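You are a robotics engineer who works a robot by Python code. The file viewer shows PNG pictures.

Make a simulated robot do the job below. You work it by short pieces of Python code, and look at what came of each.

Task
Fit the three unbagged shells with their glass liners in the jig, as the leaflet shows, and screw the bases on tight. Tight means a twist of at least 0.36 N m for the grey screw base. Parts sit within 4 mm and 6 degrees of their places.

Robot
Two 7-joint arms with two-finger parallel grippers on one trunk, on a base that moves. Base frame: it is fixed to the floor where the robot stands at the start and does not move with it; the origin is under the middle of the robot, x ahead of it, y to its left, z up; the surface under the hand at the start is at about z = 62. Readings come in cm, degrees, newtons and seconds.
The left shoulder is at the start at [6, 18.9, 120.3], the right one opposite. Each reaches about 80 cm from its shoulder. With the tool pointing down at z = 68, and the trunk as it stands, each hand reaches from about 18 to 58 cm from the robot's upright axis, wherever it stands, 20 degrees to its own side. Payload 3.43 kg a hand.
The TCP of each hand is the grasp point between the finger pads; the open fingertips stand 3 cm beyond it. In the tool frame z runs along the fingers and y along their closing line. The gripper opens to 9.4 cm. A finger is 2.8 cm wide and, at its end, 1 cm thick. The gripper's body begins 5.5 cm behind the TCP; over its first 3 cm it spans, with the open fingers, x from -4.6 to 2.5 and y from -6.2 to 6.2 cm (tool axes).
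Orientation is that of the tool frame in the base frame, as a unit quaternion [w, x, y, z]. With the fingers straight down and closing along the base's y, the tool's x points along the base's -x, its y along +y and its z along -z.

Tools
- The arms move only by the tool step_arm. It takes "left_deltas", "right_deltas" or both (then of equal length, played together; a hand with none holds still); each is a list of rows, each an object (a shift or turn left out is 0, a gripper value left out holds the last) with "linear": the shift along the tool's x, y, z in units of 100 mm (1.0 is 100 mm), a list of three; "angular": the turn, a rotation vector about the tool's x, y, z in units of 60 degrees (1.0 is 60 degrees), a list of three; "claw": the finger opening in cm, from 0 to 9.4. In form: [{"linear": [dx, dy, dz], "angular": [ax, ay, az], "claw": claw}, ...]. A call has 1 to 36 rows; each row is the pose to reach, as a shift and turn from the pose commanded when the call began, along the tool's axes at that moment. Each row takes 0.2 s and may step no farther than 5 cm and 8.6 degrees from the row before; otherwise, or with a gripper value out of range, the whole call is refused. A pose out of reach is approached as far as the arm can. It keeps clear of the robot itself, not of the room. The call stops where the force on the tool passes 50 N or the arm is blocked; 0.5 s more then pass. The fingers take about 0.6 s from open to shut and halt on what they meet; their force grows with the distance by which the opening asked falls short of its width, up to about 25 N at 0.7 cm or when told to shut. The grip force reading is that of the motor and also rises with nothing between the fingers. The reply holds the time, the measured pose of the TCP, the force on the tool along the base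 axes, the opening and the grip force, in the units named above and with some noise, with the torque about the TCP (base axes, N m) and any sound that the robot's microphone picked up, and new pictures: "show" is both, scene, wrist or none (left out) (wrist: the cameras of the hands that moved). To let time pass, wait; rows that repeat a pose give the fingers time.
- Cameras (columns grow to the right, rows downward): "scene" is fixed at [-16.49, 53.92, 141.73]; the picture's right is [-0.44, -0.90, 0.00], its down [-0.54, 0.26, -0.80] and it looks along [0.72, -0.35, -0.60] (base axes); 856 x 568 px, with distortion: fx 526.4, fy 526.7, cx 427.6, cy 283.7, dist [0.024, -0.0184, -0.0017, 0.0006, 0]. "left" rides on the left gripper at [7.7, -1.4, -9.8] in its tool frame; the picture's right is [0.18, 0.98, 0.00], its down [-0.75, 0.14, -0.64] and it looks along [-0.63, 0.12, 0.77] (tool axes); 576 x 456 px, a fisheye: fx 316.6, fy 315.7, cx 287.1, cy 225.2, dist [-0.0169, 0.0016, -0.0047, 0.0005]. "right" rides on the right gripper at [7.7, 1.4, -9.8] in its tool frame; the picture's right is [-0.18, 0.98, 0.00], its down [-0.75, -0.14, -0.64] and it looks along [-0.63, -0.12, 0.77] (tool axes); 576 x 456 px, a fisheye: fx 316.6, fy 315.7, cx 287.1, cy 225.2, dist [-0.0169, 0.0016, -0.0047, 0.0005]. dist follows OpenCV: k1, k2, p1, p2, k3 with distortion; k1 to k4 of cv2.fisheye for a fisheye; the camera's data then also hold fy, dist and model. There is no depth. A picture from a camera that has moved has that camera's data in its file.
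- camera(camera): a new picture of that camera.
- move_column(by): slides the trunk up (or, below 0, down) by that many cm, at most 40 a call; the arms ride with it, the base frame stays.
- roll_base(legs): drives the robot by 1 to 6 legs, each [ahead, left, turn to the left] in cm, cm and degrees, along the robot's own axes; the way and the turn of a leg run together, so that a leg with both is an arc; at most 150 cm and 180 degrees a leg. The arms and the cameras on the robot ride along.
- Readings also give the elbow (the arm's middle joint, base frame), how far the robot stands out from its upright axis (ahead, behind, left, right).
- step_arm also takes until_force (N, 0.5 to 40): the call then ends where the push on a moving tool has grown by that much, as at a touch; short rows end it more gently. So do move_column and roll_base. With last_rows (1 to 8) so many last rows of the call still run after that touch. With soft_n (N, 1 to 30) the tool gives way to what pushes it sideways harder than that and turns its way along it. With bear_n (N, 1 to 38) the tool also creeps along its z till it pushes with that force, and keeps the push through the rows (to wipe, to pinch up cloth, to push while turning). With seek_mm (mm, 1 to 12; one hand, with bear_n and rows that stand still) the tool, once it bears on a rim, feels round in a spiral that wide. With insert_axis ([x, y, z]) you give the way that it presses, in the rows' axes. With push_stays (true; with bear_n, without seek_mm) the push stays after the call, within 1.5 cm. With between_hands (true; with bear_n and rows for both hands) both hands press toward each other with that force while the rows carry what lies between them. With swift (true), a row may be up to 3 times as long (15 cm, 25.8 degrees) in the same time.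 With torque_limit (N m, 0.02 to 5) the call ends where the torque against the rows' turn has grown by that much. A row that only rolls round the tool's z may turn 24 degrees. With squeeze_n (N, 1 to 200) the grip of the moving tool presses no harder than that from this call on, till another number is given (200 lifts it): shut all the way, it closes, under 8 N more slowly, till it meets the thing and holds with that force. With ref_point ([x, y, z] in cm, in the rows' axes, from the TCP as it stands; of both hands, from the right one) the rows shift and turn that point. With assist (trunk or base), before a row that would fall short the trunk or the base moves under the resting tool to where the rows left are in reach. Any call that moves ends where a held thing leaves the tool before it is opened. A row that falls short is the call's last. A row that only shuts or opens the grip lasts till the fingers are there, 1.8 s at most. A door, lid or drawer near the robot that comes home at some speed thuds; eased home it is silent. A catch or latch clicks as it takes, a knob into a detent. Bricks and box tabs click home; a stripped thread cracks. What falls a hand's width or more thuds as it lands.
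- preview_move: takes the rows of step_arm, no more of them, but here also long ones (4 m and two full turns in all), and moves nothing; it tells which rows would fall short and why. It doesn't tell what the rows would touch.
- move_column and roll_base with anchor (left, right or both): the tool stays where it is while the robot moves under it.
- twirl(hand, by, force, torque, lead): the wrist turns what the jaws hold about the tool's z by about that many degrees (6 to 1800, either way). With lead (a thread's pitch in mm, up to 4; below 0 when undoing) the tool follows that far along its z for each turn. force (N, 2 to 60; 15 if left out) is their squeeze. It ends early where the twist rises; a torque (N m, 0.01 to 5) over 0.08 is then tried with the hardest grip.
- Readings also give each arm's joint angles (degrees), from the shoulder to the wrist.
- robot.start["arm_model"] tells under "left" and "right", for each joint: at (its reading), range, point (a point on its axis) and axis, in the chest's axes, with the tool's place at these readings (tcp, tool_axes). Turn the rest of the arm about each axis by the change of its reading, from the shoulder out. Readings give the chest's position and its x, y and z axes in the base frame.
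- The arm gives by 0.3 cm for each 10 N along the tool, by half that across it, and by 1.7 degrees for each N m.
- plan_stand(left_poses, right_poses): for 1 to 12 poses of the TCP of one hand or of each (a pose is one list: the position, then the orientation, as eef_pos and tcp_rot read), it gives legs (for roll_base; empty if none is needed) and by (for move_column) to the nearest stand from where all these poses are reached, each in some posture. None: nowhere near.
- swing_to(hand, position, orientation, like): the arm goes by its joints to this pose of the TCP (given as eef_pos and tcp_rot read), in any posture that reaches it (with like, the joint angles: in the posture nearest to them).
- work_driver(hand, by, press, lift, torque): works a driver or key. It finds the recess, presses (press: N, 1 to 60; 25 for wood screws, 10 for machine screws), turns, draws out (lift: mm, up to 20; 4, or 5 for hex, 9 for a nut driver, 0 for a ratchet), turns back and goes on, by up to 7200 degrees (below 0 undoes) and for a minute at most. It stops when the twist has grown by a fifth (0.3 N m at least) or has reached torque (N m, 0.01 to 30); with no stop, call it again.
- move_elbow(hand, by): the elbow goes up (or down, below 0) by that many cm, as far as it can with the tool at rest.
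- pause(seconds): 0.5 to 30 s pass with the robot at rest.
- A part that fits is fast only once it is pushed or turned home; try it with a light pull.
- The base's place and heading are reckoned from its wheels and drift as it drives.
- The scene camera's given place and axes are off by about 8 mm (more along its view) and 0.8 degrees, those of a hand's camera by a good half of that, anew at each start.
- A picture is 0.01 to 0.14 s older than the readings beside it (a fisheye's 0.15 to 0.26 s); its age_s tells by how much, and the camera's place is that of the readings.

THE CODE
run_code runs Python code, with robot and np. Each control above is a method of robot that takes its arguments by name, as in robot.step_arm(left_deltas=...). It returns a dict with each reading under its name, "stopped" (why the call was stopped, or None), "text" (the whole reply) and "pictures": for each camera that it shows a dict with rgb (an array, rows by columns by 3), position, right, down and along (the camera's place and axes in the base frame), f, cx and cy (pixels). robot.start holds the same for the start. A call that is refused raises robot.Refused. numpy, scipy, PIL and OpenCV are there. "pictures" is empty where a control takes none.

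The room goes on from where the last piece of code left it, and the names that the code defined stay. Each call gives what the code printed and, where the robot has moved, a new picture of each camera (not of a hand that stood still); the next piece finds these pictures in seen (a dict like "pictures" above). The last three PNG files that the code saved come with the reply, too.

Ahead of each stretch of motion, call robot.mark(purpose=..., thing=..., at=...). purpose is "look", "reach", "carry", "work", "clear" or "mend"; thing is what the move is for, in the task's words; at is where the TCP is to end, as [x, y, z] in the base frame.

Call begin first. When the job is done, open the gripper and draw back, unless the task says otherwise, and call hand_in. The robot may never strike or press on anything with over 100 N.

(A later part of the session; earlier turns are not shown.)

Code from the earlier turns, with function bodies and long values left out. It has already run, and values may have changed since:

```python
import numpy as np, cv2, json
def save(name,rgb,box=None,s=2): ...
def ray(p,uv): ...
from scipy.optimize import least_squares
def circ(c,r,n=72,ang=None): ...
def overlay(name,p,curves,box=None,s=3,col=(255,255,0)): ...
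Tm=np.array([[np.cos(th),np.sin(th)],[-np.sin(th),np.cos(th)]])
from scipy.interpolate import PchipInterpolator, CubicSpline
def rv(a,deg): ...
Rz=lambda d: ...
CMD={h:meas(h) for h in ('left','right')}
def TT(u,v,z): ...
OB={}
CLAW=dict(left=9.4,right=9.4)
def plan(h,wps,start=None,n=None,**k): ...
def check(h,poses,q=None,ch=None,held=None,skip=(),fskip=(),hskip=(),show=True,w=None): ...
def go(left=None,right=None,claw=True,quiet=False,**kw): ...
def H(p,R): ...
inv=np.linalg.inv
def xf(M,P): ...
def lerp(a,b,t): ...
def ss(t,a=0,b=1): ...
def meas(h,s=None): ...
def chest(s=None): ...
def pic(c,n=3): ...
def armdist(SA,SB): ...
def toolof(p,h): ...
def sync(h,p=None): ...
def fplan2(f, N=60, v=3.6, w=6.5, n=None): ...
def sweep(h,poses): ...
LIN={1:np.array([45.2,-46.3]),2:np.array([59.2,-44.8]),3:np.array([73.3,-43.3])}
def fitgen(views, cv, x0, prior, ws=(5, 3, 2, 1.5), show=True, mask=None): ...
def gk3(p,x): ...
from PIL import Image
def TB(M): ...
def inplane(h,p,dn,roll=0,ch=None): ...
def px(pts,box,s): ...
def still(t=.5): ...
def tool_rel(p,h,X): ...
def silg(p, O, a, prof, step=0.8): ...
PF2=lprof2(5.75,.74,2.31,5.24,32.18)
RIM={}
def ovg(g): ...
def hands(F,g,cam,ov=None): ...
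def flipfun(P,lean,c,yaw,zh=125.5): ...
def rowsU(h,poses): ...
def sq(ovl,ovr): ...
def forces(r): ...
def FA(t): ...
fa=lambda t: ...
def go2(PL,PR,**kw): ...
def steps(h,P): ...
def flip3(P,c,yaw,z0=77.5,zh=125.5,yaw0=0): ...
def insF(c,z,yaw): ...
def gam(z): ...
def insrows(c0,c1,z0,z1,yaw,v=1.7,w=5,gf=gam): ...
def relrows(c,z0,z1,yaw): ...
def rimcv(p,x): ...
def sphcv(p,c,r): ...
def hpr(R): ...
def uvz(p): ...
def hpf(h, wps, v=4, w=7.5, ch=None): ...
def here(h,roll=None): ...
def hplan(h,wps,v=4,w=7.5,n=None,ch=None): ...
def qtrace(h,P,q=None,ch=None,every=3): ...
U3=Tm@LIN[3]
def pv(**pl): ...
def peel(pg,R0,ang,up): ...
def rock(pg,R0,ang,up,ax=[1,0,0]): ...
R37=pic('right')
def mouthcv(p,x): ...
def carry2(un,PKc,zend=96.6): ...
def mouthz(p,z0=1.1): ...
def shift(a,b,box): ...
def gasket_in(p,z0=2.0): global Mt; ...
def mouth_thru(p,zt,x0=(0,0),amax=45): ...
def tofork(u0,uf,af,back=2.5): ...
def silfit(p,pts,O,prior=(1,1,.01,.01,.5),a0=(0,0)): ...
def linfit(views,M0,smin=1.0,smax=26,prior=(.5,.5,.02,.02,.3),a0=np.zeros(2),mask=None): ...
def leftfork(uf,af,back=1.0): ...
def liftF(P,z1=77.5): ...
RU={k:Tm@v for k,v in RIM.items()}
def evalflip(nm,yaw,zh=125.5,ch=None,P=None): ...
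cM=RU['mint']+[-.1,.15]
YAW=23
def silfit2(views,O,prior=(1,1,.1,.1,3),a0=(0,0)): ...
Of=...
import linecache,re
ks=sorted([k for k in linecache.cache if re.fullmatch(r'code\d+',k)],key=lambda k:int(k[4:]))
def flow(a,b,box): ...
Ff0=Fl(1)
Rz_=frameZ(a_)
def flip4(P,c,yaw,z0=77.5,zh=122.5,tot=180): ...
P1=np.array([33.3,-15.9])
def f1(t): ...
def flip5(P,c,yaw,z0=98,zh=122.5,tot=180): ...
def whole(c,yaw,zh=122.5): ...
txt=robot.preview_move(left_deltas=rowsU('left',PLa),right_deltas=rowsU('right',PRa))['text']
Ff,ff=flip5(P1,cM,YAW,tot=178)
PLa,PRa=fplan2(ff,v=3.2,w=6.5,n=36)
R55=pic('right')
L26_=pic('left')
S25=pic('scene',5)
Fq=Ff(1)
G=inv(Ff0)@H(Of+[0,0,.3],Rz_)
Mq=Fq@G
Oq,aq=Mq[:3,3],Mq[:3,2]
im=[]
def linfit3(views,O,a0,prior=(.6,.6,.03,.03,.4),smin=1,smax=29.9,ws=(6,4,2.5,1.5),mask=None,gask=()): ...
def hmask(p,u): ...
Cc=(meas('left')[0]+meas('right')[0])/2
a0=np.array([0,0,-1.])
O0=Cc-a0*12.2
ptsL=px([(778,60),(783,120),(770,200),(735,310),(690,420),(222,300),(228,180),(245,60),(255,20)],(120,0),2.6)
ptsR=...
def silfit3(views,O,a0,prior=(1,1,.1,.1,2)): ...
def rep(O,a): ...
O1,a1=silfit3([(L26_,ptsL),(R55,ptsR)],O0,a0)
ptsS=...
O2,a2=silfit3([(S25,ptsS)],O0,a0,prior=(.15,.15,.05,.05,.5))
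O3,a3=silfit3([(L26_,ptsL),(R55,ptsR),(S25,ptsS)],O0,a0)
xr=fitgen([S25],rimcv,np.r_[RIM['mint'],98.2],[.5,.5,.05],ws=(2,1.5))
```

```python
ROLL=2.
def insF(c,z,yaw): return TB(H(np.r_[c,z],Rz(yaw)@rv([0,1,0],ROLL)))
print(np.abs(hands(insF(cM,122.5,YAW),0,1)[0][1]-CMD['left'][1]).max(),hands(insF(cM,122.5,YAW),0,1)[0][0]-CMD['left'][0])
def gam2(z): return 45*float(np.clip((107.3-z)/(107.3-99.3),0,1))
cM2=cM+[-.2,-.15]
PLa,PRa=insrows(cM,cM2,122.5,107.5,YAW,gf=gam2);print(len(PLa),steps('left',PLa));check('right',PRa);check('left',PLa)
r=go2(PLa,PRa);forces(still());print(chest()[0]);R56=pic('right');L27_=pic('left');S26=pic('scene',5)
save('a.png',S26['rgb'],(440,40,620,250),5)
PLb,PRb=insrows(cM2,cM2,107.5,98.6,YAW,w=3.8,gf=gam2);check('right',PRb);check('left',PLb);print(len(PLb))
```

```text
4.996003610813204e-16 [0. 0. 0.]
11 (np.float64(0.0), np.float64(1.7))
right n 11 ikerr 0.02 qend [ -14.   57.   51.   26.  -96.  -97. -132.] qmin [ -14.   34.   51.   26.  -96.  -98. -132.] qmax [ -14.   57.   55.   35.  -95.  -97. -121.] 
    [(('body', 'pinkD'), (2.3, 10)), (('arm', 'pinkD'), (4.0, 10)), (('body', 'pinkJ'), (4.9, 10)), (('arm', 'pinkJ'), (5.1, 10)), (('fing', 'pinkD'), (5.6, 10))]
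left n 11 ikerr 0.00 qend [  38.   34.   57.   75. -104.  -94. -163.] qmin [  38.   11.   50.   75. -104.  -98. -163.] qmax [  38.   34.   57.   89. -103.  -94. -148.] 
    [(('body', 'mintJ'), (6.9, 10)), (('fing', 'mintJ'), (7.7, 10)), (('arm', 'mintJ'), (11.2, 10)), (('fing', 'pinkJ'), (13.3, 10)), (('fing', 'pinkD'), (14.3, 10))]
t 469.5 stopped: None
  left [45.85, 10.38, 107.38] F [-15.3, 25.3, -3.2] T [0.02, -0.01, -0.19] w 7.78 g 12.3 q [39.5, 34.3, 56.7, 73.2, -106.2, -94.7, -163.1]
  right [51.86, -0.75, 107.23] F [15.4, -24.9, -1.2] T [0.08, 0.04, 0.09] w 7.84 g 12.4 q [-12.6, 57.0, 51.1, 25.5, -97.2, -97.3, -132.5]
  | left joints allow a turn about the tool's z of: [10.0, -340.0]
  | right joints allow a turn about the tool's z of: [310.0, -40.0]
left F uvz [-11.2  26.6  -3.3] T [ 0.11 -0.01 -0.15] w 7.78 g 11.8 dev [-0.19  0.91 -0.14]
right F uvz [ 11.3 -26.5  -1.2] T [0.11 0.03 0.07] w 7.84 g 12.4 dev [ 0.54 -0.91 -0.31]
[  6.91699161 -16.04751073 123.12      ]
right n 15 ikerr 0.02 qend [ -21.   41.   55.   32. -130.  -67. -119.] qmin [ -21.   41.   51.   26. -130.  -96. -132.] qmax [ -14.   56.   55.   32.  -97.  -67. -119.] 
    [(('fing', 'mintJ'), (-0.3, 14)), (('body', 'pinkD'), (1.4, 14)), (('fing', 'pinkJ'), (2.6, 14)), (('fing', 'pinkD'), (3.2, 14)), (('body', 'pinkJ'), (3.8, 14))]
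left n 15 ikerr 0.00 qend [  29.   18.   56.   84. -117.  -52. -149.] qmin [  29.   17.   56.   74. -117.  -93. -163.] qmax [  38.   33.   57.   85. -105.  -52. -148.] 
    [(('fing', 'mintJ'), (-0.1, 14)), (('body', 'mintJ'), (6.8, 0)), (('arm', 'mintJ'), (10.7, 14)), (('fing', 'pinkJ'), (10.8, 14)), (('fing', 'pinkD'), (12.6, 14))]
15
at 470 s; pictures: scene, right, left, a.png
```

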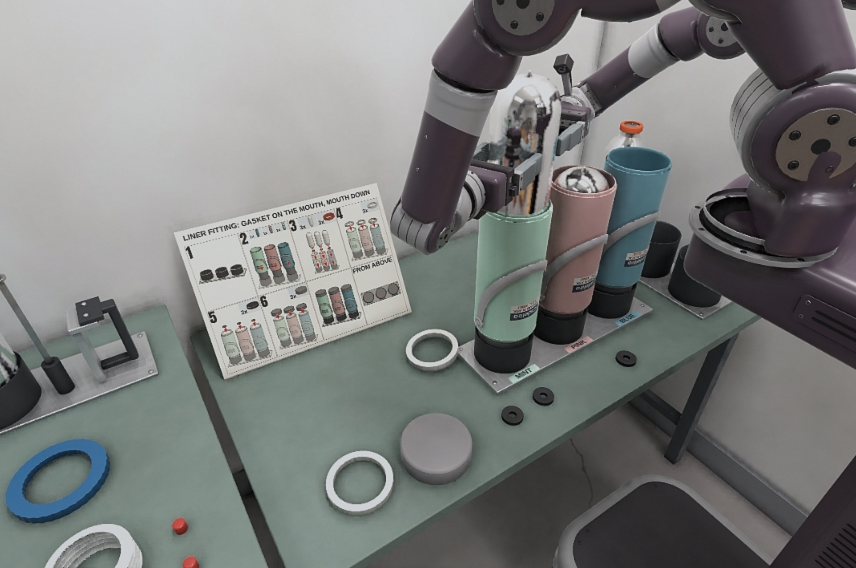

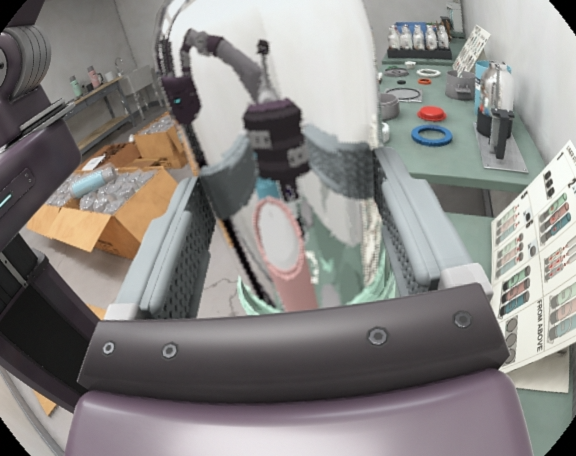

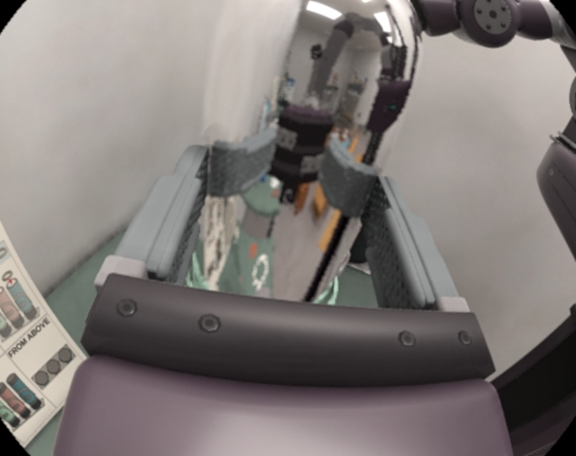

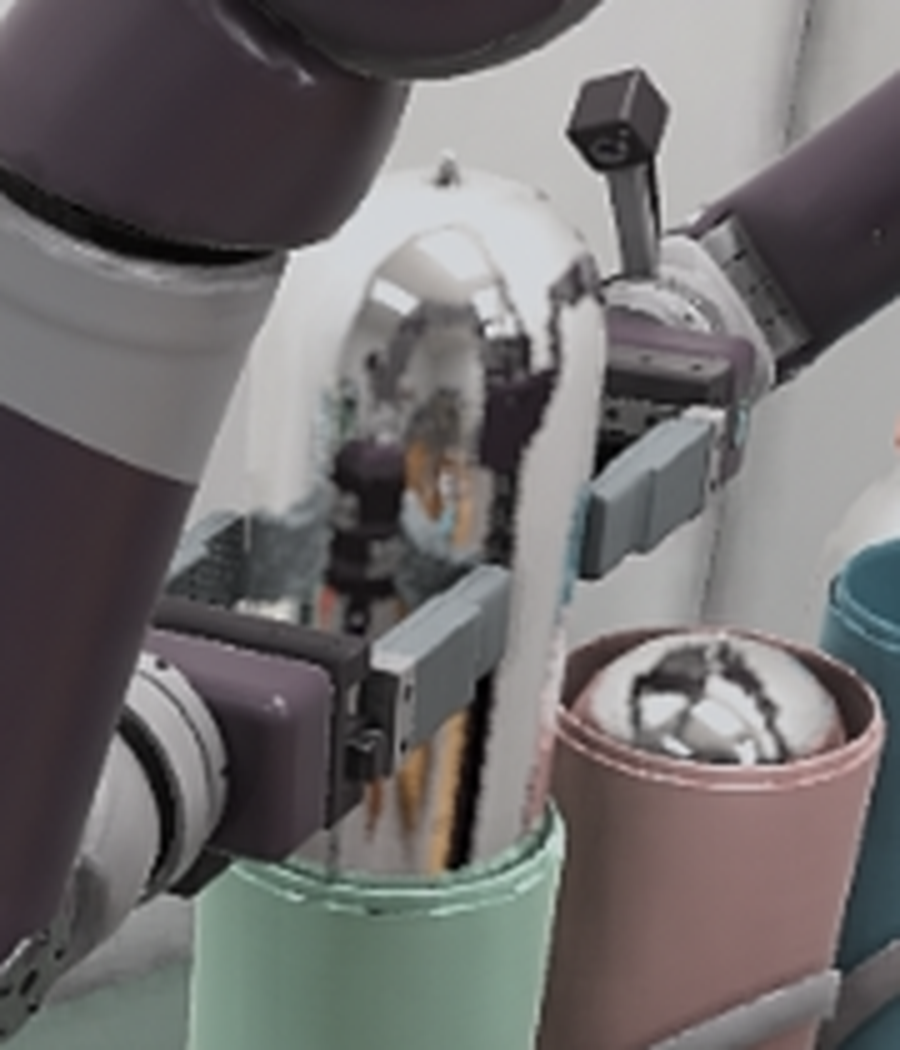

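```python
r=go2(PLb,PRb);forces(still());print(chest()[0]);R57=pic('right');L28_=pic('left');S27=pic('scene',5)
save('a.png',S27['rgb'],(440,70,620,250),5)
for p,h in ((L28_,'left'),(R57,'right')):
    X=xf(H(*meas(h)),[[1.4,3.9,3],[1.4,-3.9,3],[-1.4,3.9,3],[-1.4,-3.9,3]]);print(h,np.linalg.norm(X[:,:2]-RIM['mint'],axis=1).round(2),X[:,2].round(2))
```

```text
t 472.6 stopped: stopped in row 12 (right hand): the held thing left the tool; the commanded pose is now the measured one
  left [46.23, 9.93, 103.38] F [-0.3, 0.6, -0.4] T [0.04, 0.02, 0.0] w 7.54 g 0.0 q [33.6, 21.2, 56.5, 80.9, -112.9, -65.6, -154.6]
  right [51.57, -0.06, 103.25] F [-0.5, -0.7, 0.1] T [0.03, 0.0, -0.02] w 7.56 g 0.0 q [-17.0, 44.5, 54.8, 30.3, -119.0, -75.8, -125.8]
  | left joints allow a turn about the tool's z of: [20.0, -330.0]
  | right joints allow a turn about the tool's z of: [310.0, -50.0]
  | stopped in row 12 (right hand): the held thing left the tool; the commanded pose is now the measured one
left F uvz [-0.1  0.2 -0.2] T [-0.   -0.02  0.02] w 7.54 g 0.1 dev [ 0.14  0.43 -4.11]
right F uvz [-0.4  0.6  0.4] T [-0.02  0.   -0.01] w 7.56 g 0.0 dev [ 0.32 -0.21 -4.25]
[  6.75453641 -15.90017333 123.17      ]
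left [4.66 4.61 5.63 5.46] [103.2  102.91 100.8  100.5 ]
right [4.4  4.6  5.24 5.52] [102.75 103.03 100.36 100.63]
at 473 s; pictures: scene, right, left, a.png
```

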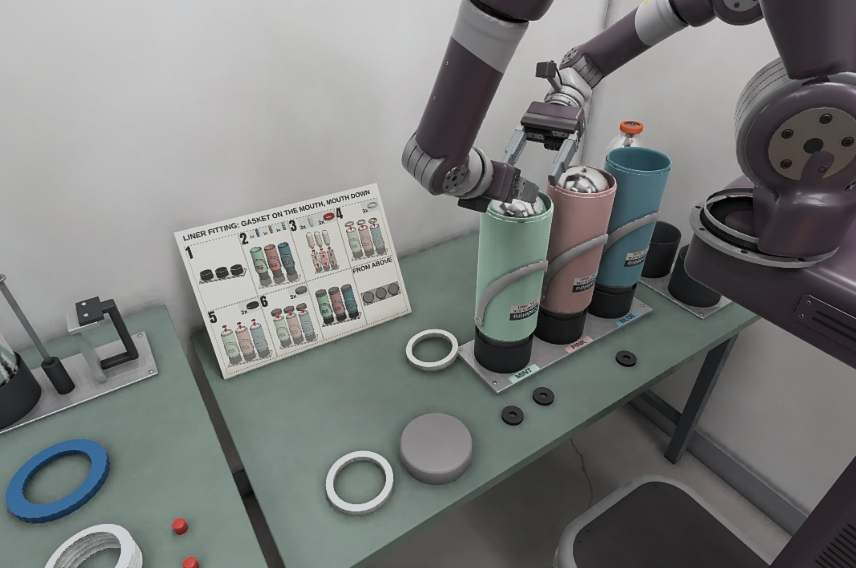

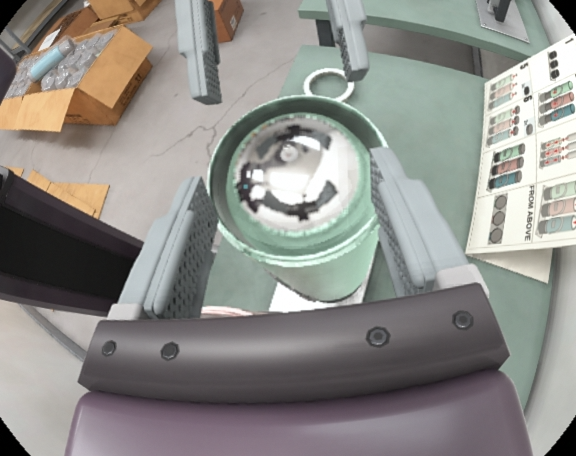

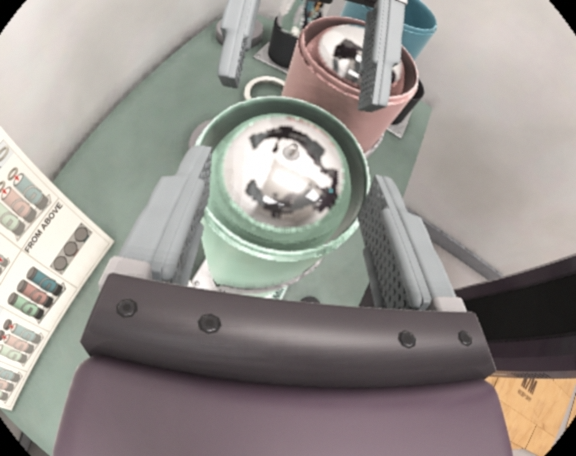

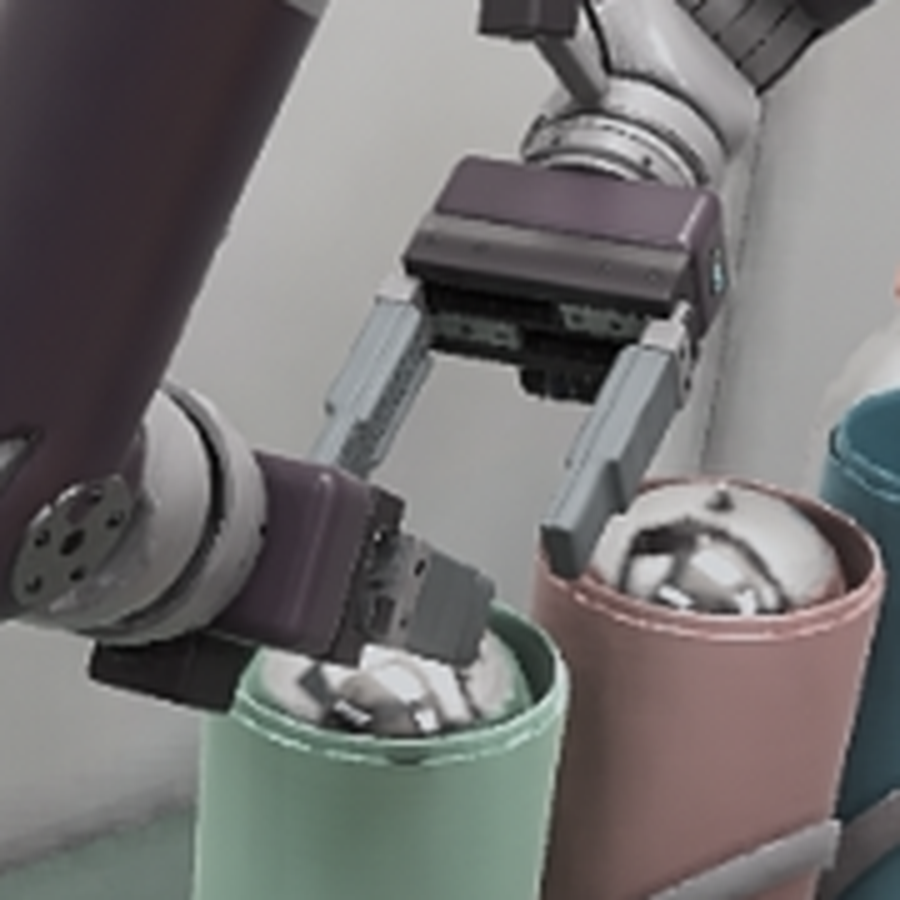

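```python
print(r['text'][-300:])
def domefit(p,c,box=None,nm=None):
    x=fitgen([p],rimcv,np.r_[c,98.2],[1,1,1],show=False);s=fitgen([p],lambda p,x:sphcv(p,x,5.24),x+[0,0,-3.3],[1,1,2],show=False)
    print('rim',uvz(x),'dome off',(Tm@(s-x)[:2]).round(2),'apex over rim %.2f'%(s[2]+5.24-x[2]))
    if nm: overlay(nm,p,[rimcv(p,x)[0],sphcv(p,s,5.24)[0]],box,5)
    return x,s
domefit(L28_,RIM['mint'],(180,80,400,280),'b.png');domefit(R57,RIM['mint'],(190,80,410,280),'c.png')
```

```text
heading: [6.83, -16.19, 5.6]
stands out: [59.1, 25.5, 43.9, 26.9]
chest position: [7.01, -16.01, 123.12]
chest axes: [[0.9954, 0.0961, -0.0022], [-0.0961, 0.9954, -0.0012], [0.0021, 0.0014, 1.0]]
stopped in row 12 (right hand): the held thing left the tool; the commanded pose is now the measured one
rim [48.75 -0.53 97.71] dome off [-0.08  0.2 ] apex over rim 2.46
rim [48.68 -0.04 97.89] dome off [-0.16  0.11] apex over rim 2.05
at 473 s; pictures: b.png, c.png
```

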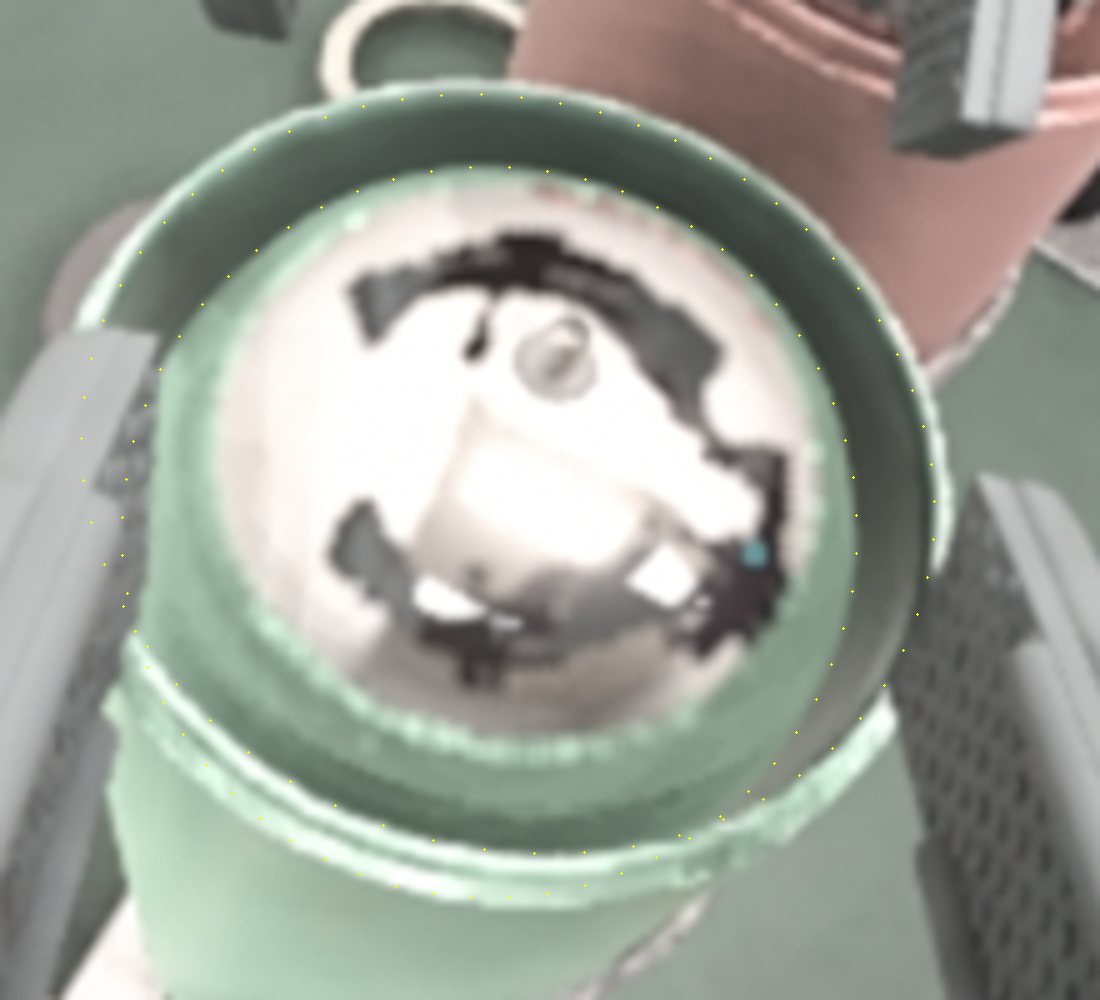

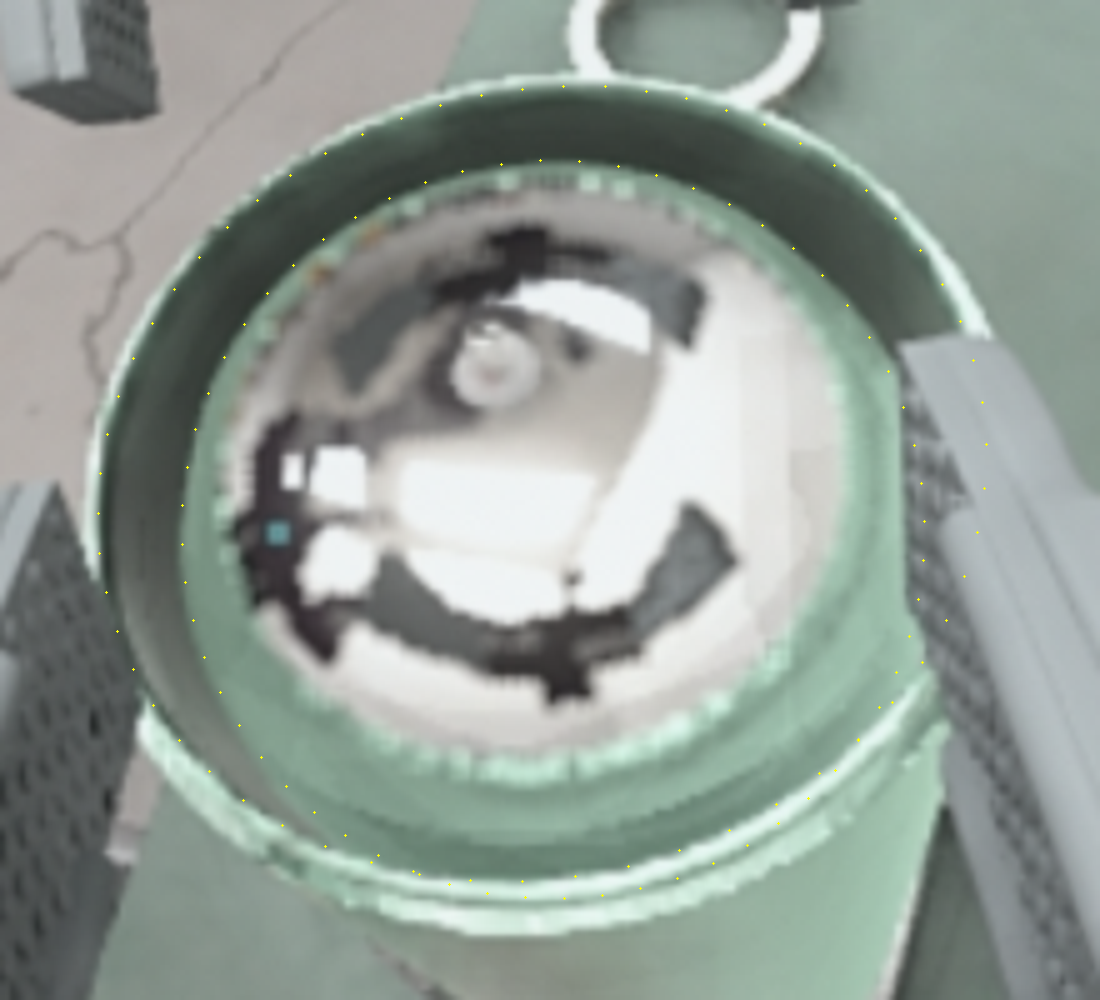

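```python
sync('left');sync('right');CLAW['left']=CLAW['right']=7.5;OB['mintD']=[(*RIM['mint'],4,98,99.2),(*RIM['mint'],2,98,100.8)]
for h in CMD: print(h,uvz(CMD[h][0]),hpr(CMD[h][1]).round(1))
x3=fitgen([R37],gk3,np.r_[LIN[3],94.75,2.59,1.79],[1,1,.05,.01,.01]);print(uvz(x3[:3]))
P3=70;Rg3=inplane('right',TT(*U3,95),P3);hov=TT(*U3,94.75)-Rg3[:,2]*6.5;uh=uvz(hov);print(uh)
aR=here('right',-180);aL=here('left',180)
WR=[aR,((aR[0][0]+.6,aR[0][1]-2.5,107.5),0,aR[2]-5,aR[3]+3,aR[4]+6,7.5),((52,-24,111),0,55,38,-98,7.2),((57,-42,107),1,0,42,-8,7),(uh,1,0,P3,0,6.8)]
WL=[aL,((aL[0][0]-2,aL[0][1]+2,107.5),0,aL[2]-2,aL[3],aL[4]-6,7.5),((37,1,110),0,-76,20,110,8.5),((32.8,-3,102),0,-82,5,20,9.4),((32.9,-4,91),0,-83.5,0,0,9.4)]
PR=hplan('right',WR,w=8.2);PL=hplan('left',WL,n=len(PR),w=8.2);check('right',PR);qtrace('right',PR,every=4);check('left',PL);print(steps('right',PR),steps('left',PL),armdist(sweep('left',PL),sweep('right',PR)));pv(left=PL,right=PR)
```

```text
left [ 46.56   5.29 103.39] [-62.2  30.8 177.5]
right [ 50.92  -5.19 103.25] [ 121.1   31.2 -177.7]
fit [ 72.97 -43.06  94.75   2.59   1.79] cost 0.09 23
[ 67.62 -51.04  94.75]
[ 65.34 -50.89 100.86]
right n 39 ikerr 0.02 qend [16. 39. 43. 45.  0. 32. -0.] qmin [ -16.  -18.   43.   31. -121.  -76. -124.] qmax [16. 42. 74. 95.  0. 32. -0.] 
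    [(('fing', 'mintD'), (2.7, 0)), (('body', 'pinkD'), (2.8, 0)), (('fing', 'mintJ'), (3.1, 0)), (('fing', 'lin3'), (3.2, 38)), (('fing', 'pinkD'), (5.0, 0))]
    0 [ 51.  -6. 104.] [ -16.   42.   55.   31. -120.  -76. -124.] 0.0
    4 [ 52. -11. 109.] [ -10.   20.   64.   47. -117.  -66. -104.] 0.0
    8 [ 52. -16. 110.] [  -5.    6.   69.   62. -109.  -56.  -86.] 0.0
    12 [ 52. -20. 111.] [ -2.  -5.  71.  75. -98. -46. -69.] 0.0
    16 [ 52. -24. 111.] [  1. -11.  72.  84. -85. -38. -53.] 0.0
    20 [ 52. -27. 111.] [  1. -17.  73.  90. -67. -29. -40.] 0.0
    24 [ 53. -30. 110.] [ -1. -18.  72.  94. -35. -23. -38.] 0.0
    28 [ 54. -34. 110.] [ -1. -17.  74.  92.  -7. -20. -34.] 0.0
    32 [ 56. -39. 108.] [  5. -10.  74.  85.  -0. -18. -13.] 0.0
    36 [ 63. -49. 103.] [14. 25. 54. 56.  0. 17. -1.] 0.0
    38 [ 65. -51. 101.] [16. 39. 43. 45.  0. 32. -0.] 0.0
left n 39 ikerr 0.02 qend [  33.   73.   41.   77. -122.  -84.  -10.] qmin [  33.   13.   41.   77. -123.  -84. -153.] qmax [  39.   73.   56.  106. -114.  -66.  -10.] 
    [(('fing', 'mintD'), (2.5, 0)), (('body', 'mintJ'), (2.8, 38)), (('fing', 'mintJ'), (2.9, 38)), (('body', 'mintD'), (5.7, 34)), (('fing', 'pinkJ'), (6.4, 38))]
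(np.float64(8.0), np.float64(3.5)) (np.float64(4.9), np.float64(2.4)) 5.869319562718012
every row is in reach
at 473 s; pictures: scene
```

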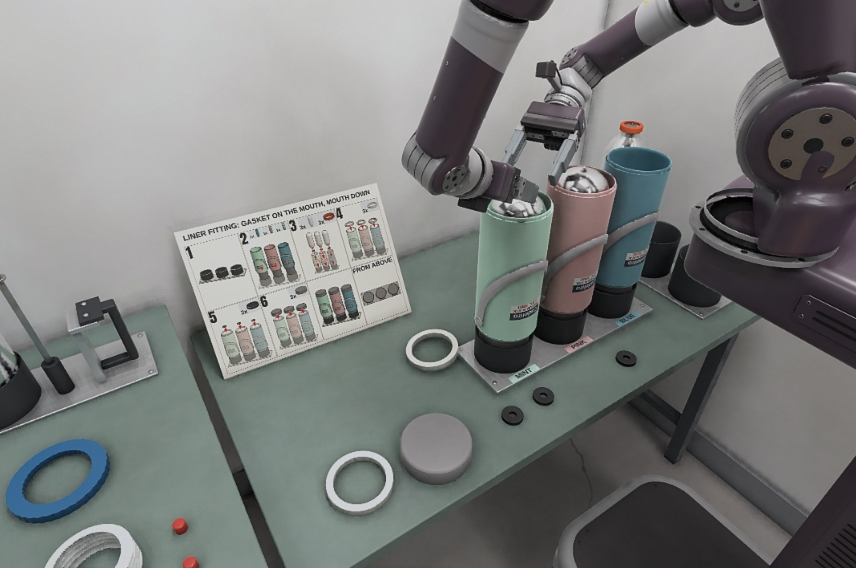

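```python
robot.mark(purpose='reach',thing='orange gasket on glass liner 3',at=[float(x) for x in PR[-1][0]])
r=go(left=PL,right=PR);still();R58=pic('right');S28=pic('scene',5);print(chest()[0])
x=fitgen([R58],gk3,np.r_[x3[:3],2.59,1.79],[1,1,.1,.05,.05]);print(uvz(x[:3]),tool_rel(R58,'right',x[:3]).round(2))
overlay('a.png',R58,[gk3(R58,x)[0]],(180,40,400,240),5);save('b.png',S28['rgb'],(460,130,690,250),7)
```

```text
t 482.5 stopped: None
  left [33.29, -0.75, 91.33] F [0.4, -0.6, -0.4] T [-0.03, 0.01, 0.01] w 9.32 g 0.0 q [33.2, 79.5, 42.8, 67.5, -122.7, -84.8, -8.3]
  right [69.96, -44.4, 100.67] F [0.5, -0.5, 0.3] T [-0.03, 0.01, 0.0] w 6.86 g 0.1 q [16.0, 47.1, 33.5, 55.1, 1.5, 24.3, -1.4]
  | left joints allow a turn about the tool's z of: [170.0, -180.0]
  | right joints allow a turn about the tool's z of: [170.0, -170.0]
[  6.90781864 -16.09766905 126.99      ]
fit [ 72.74 -43.23  94.71   2.56   1.77] cost 0.09 58
[ 67.38 -51.18  94.71] [-0.21  0.38  6.51]
at 483 s; pictures: scene, right, left, a.png, b.png
```

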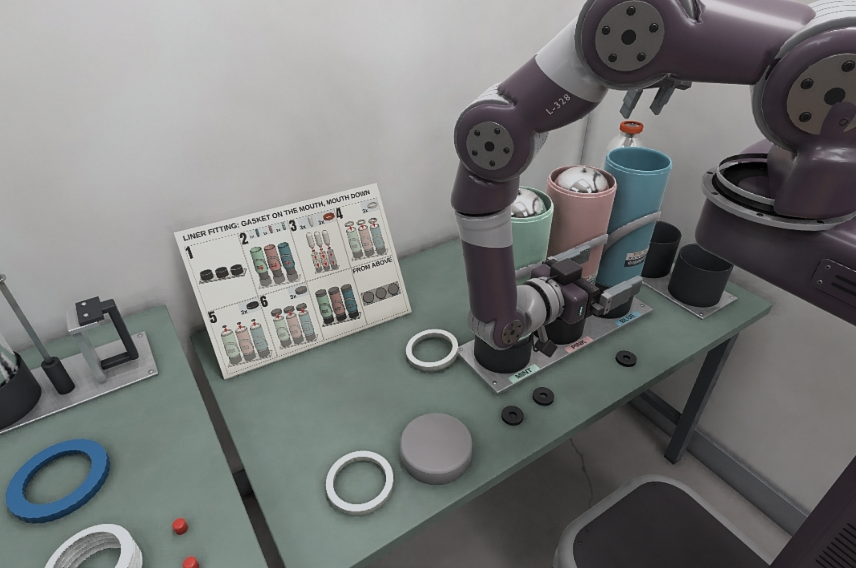

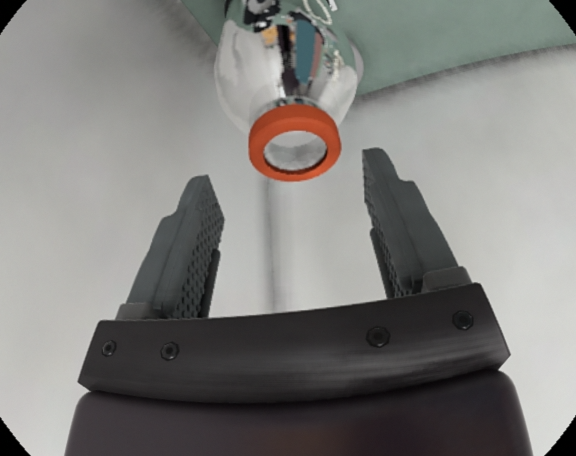

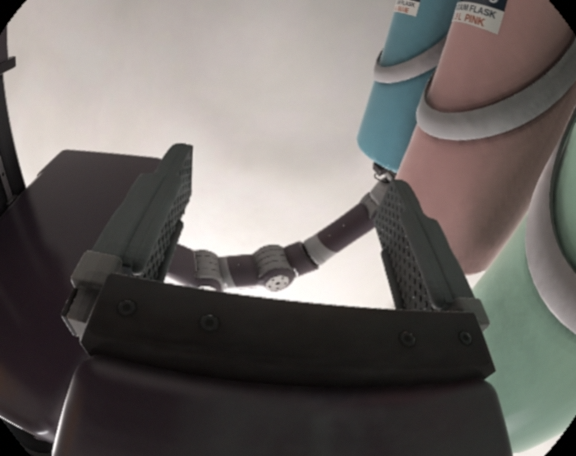

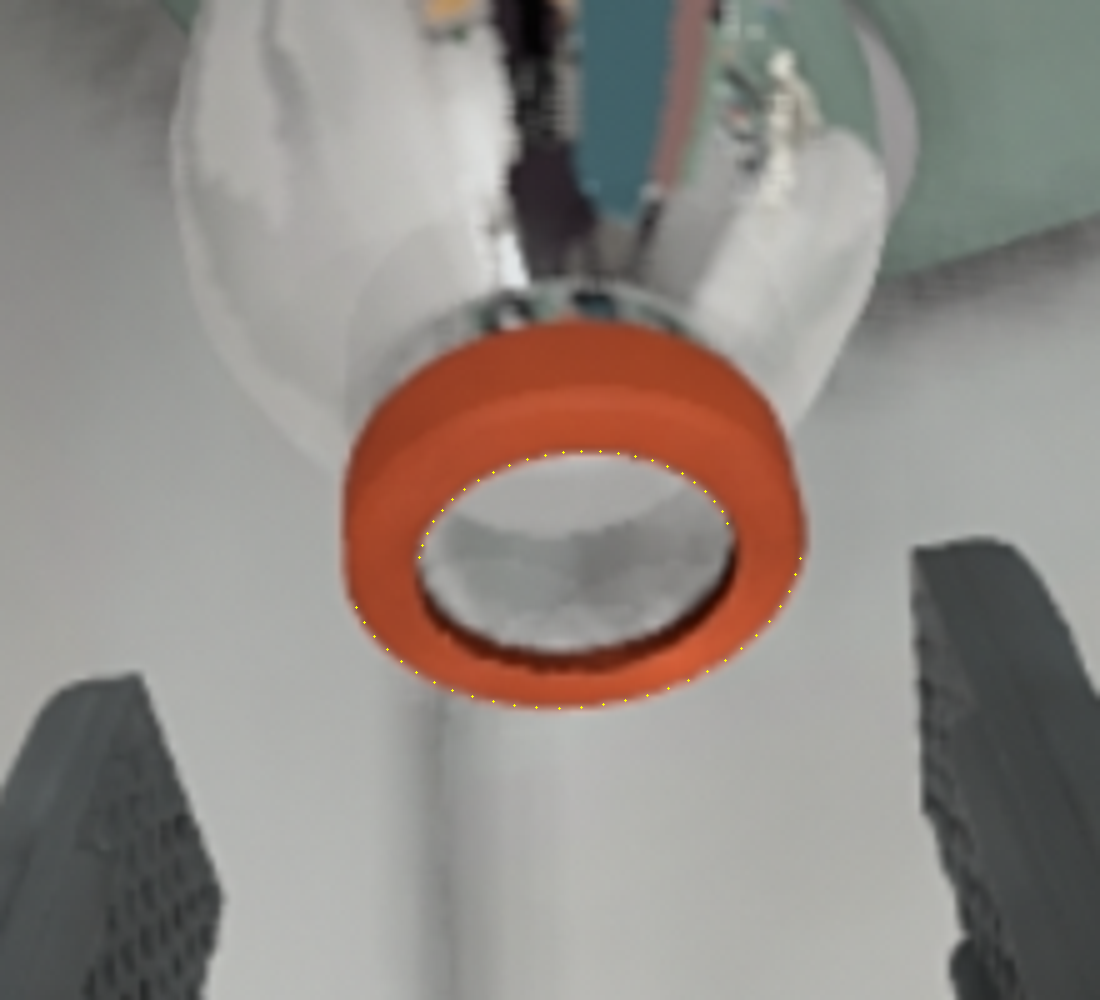

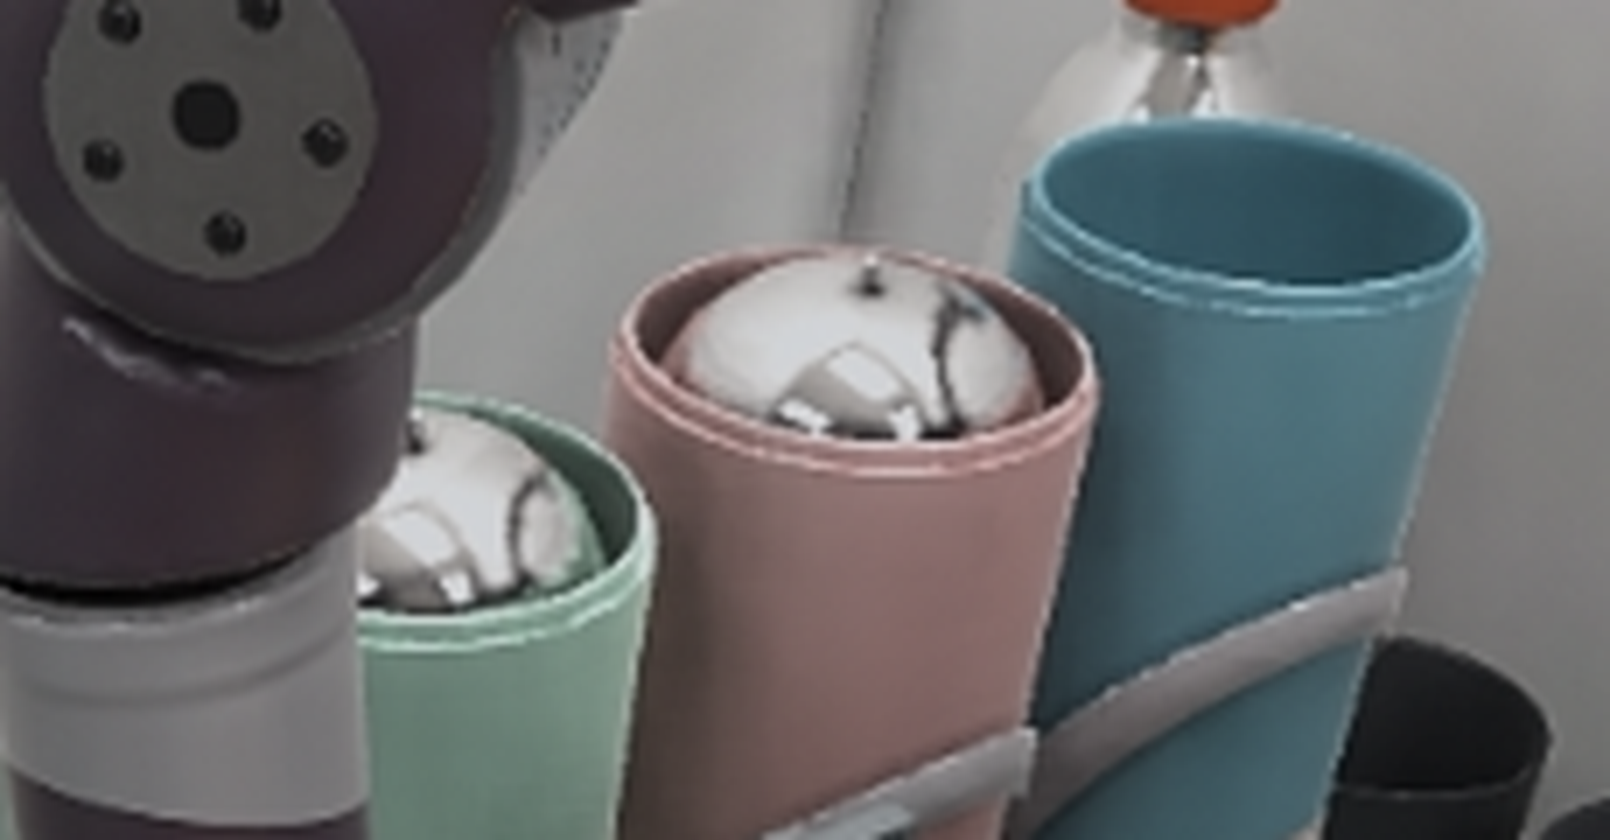

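```python
sync('right');p0,R0=CMD['right'];d=tool_rel(R58,'right',x[:3]);pg3=p0+R0@(d-[-.1,0,1.15]);print(uvz(pg3))
robot.mark(purpose='reach',thing='orange gasket on glass liner 3',at=[float(a) for a in pg3])
r=go(right=plan('right',[(p0+R0@[d[0]+.1,d[1],2.5],R0,6.6),(pg3,R0,6.2)],v=2)+[(pg3,R0,0)]);F0=np.array(still()['right_mean force']);print(F0);R59=pic('right')
x=fitgen([R59],gk3,np.r_[xf(toolof(R59,'right'),[[-.1,0,1.15]])[0],2.59,1.79],[1,1,.5,.02,.02]);print(tool_rel(R59,'right',x[:3]).round(2))
if abs(r['right_width']-5)<.1:
    robot.mark(purpose='work',thing='orange gasket on glass liner 3',at=[float(a) for a in pg3+[0,0,1]])
    r=go(right=[(pg3+[0,0,u],R0,0) for u in (.35,.35,4.3,.9,.9,.9,.9)]);print(np.array(still()['right_mean force'])-F0);R60=pic('right')
    x=fitgen([R60],gk3,np.r_[xf(toolof(R60,'right'),[[-.1,0,1.3]])[0],2.59,1.79],[1,1,.5,.02,.02]);print(tool_rel(R60,'right',x[:3]).round(2))
```

```text
[ 66.94 -51.15  95.65]
t 485.2 stopped: None
  right [72.02, -44.27, 95.65] F [0.2, 0.2, 0.4] T [0.01, -0.03, 0.0] w 5.04 g 25.0 q [15.5, 60.1, 29.0, 45.8, 0.8, 25.1, -0.3]
  | right joints allow a turn about the tool's z of: [170.0, -170.0]
[ 0.33  0.08 -0.17]
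fit [ 72.86 -43.35  94.58   2.58   1.81] cost 0.14 57
[-0.07 -0.05  1.19]
t 487.2 stopped: None
  right [71.85, -44.13, 96.55] F [0.1, 0.3, -3.6] T [-0.02, 0.02, 0.01] w 5.04 g 24.4 q [15.4, 58.4, 29.3, 47.0, 0.6, 25.3, -0.1]
  | right joints allow a turn about the tool's z of: [170.0, -170.0]
[-0.46 -0.29 -3.97]
fit [ 72.66 -43.33  95.75   2.58   1.81] cost 0.12 57
[-0.03 -0.04  1.07]
at 488 s; pictures: scene, right, left
```

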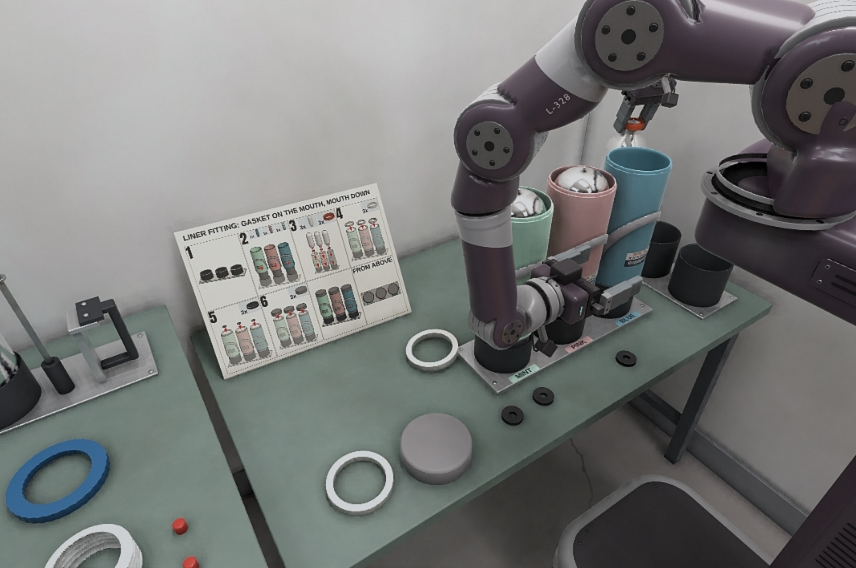

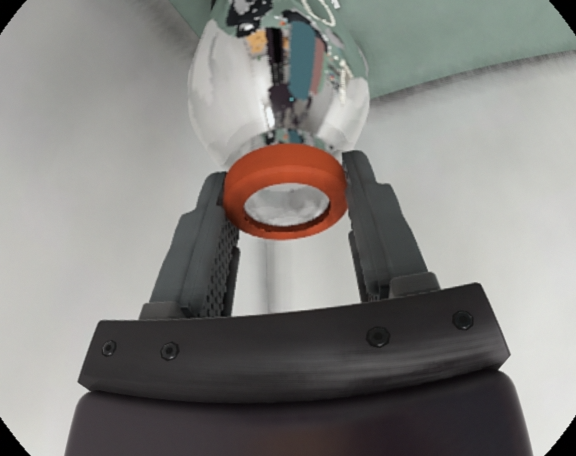

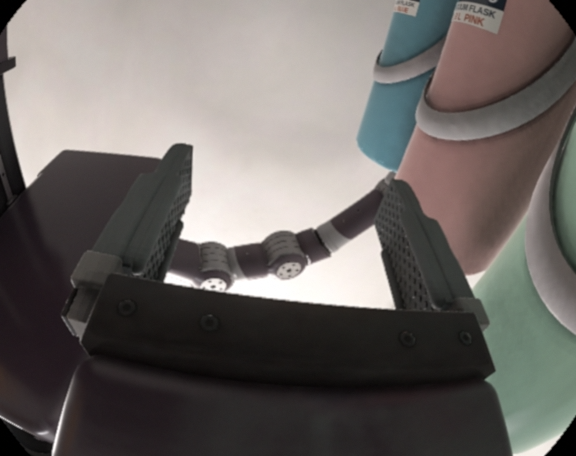

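```python
r=still(4);print(np.array(r['right_mean force'])-F0,r['right_wrist_force'],[l for l in r['text'].split('\n') if 'heard' in l]);R61=pic('right');print(flow(R60,R61,(185,30,260,130)),flow(R60,R61,(230,140,345,240)))
```

```text
[-0.45 -0.05 -4.19] [0.4, 0.5, -5.1] []
(array([-0.09,  0.11]), 0.999) (array([-0.01, -0.05]), 0.999)
at 492 s; pictures: scene, left
```

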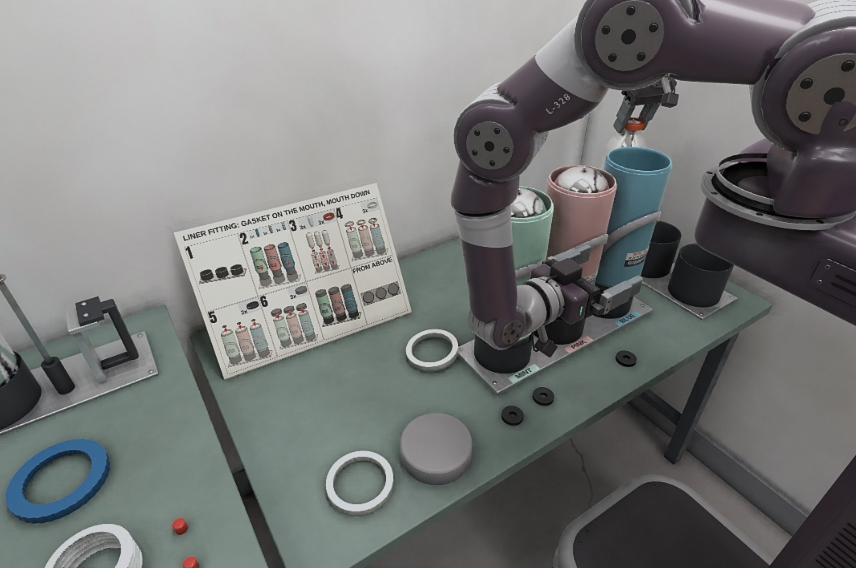

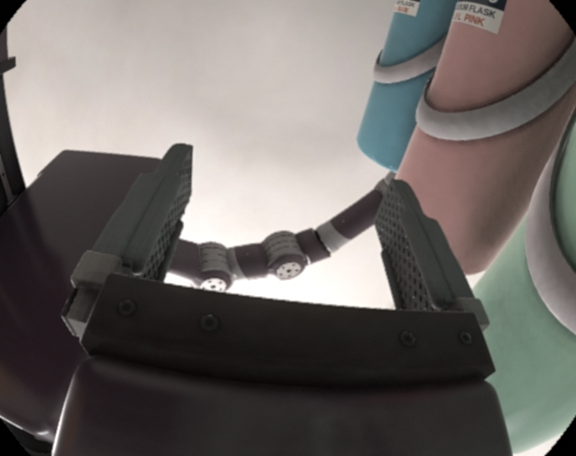

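```python
i0=[k for k in ks if 'carry1(' in ''.join(linecache.cache[k][2]) and int(k[4:])<249]
n0=int(i0[0][4:])
r=go(right=[(pg3+[0,0,u],R0,0) for u in (.3,.15,.15,7.5,7.5,7.5,7.5)],swift=True);print(np.array(still()['right_mean force'])-F0);R62=pic('right')
x=fitgen([R62],gk3,np.r_[xf(toolof(R62,'right'),[[-.1,0,1.3]])[0],2.59,1.79],[1,1,.5,.02,.02]);print(tool_rel(R62,'right',x[:3]).round(2))
```

```text
t 494.1 stopped: None
  right [72.05, -44.07, 102.98] F [-0.5, -0.2, -4.4] T [-0.03, -0.02, -0.01] w 5.04 g 24.6 q [15.3, 49.1, 29.2, 52.0, 0.4, 29.8, 0.2]
  | right joints allow a turn about the tool's z of: [170.0, -170.0]
[-0.45  0.02 -4.05]
fit [ 72.8  -43.27 102.     2.58   1.81] cost 0.18 58
[-0.11 -0.05  1.18]
at 495 s; pictures: scene, right
```

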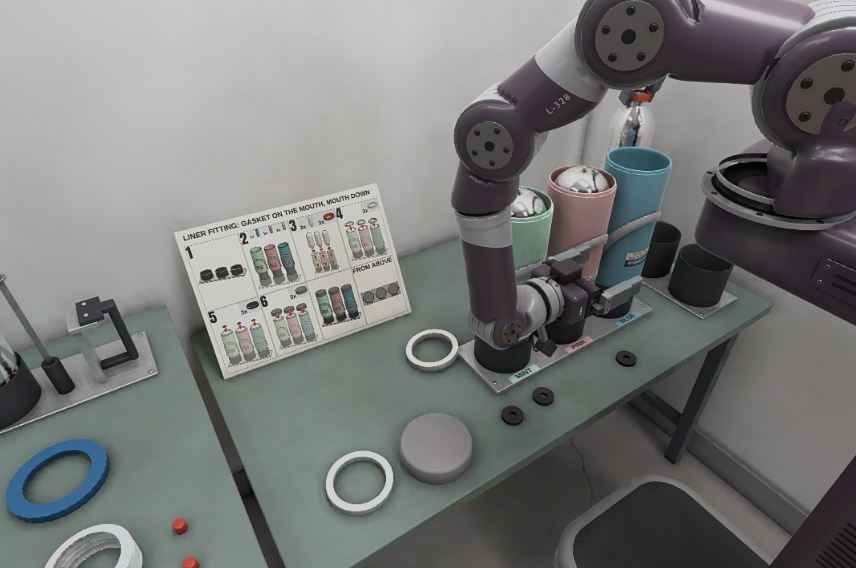

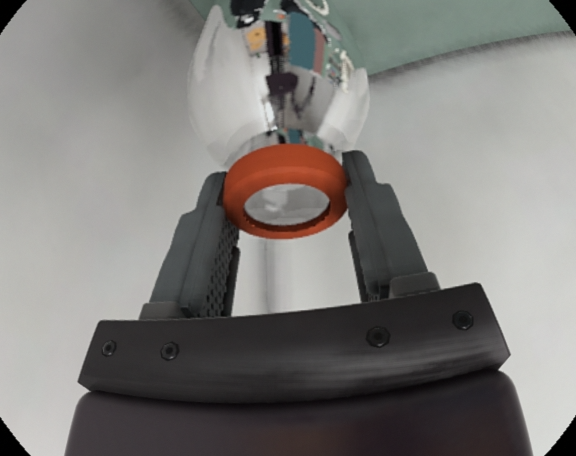

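```python
r=go(right=[(pg3+[0,0,u],R0,0) for u in (3.6,0,12,12,12,12)],swift=True);print(np.array(still()['right_mean force'])-F0);R63=pic('right')
x=fitgen([R63],gk3,np.r_[xf(toolof(R63,'right'),[[-.1,0,1.3]])[0],2.59,1.79],[1,1,.5,.02,.02]);print(tool_rel(R63,'right',x[:3]).round(2))
```

```text
t 496.4 stopped: None
  right [72.28, -43.99, 107.7] F [0.2, -0.7, -0.9] T [-0.01, 0.0, -0.01] w 5.04 g 25.1 q [15.1, 45.0, 27.0, 53.3, 0.2, 34.7, 0.5]
  | right joints allow a turn about the tool's z of: [170.0, -170.0]
  | heard: pop
[-0.27 -0.31 -0.15]
fit [ 73.1  -43.08 106.65   2.57   1.81] cost 0.16 57
[-0.07 -0.04  1.13]
at 497 s; pictures: scene, right, left
```

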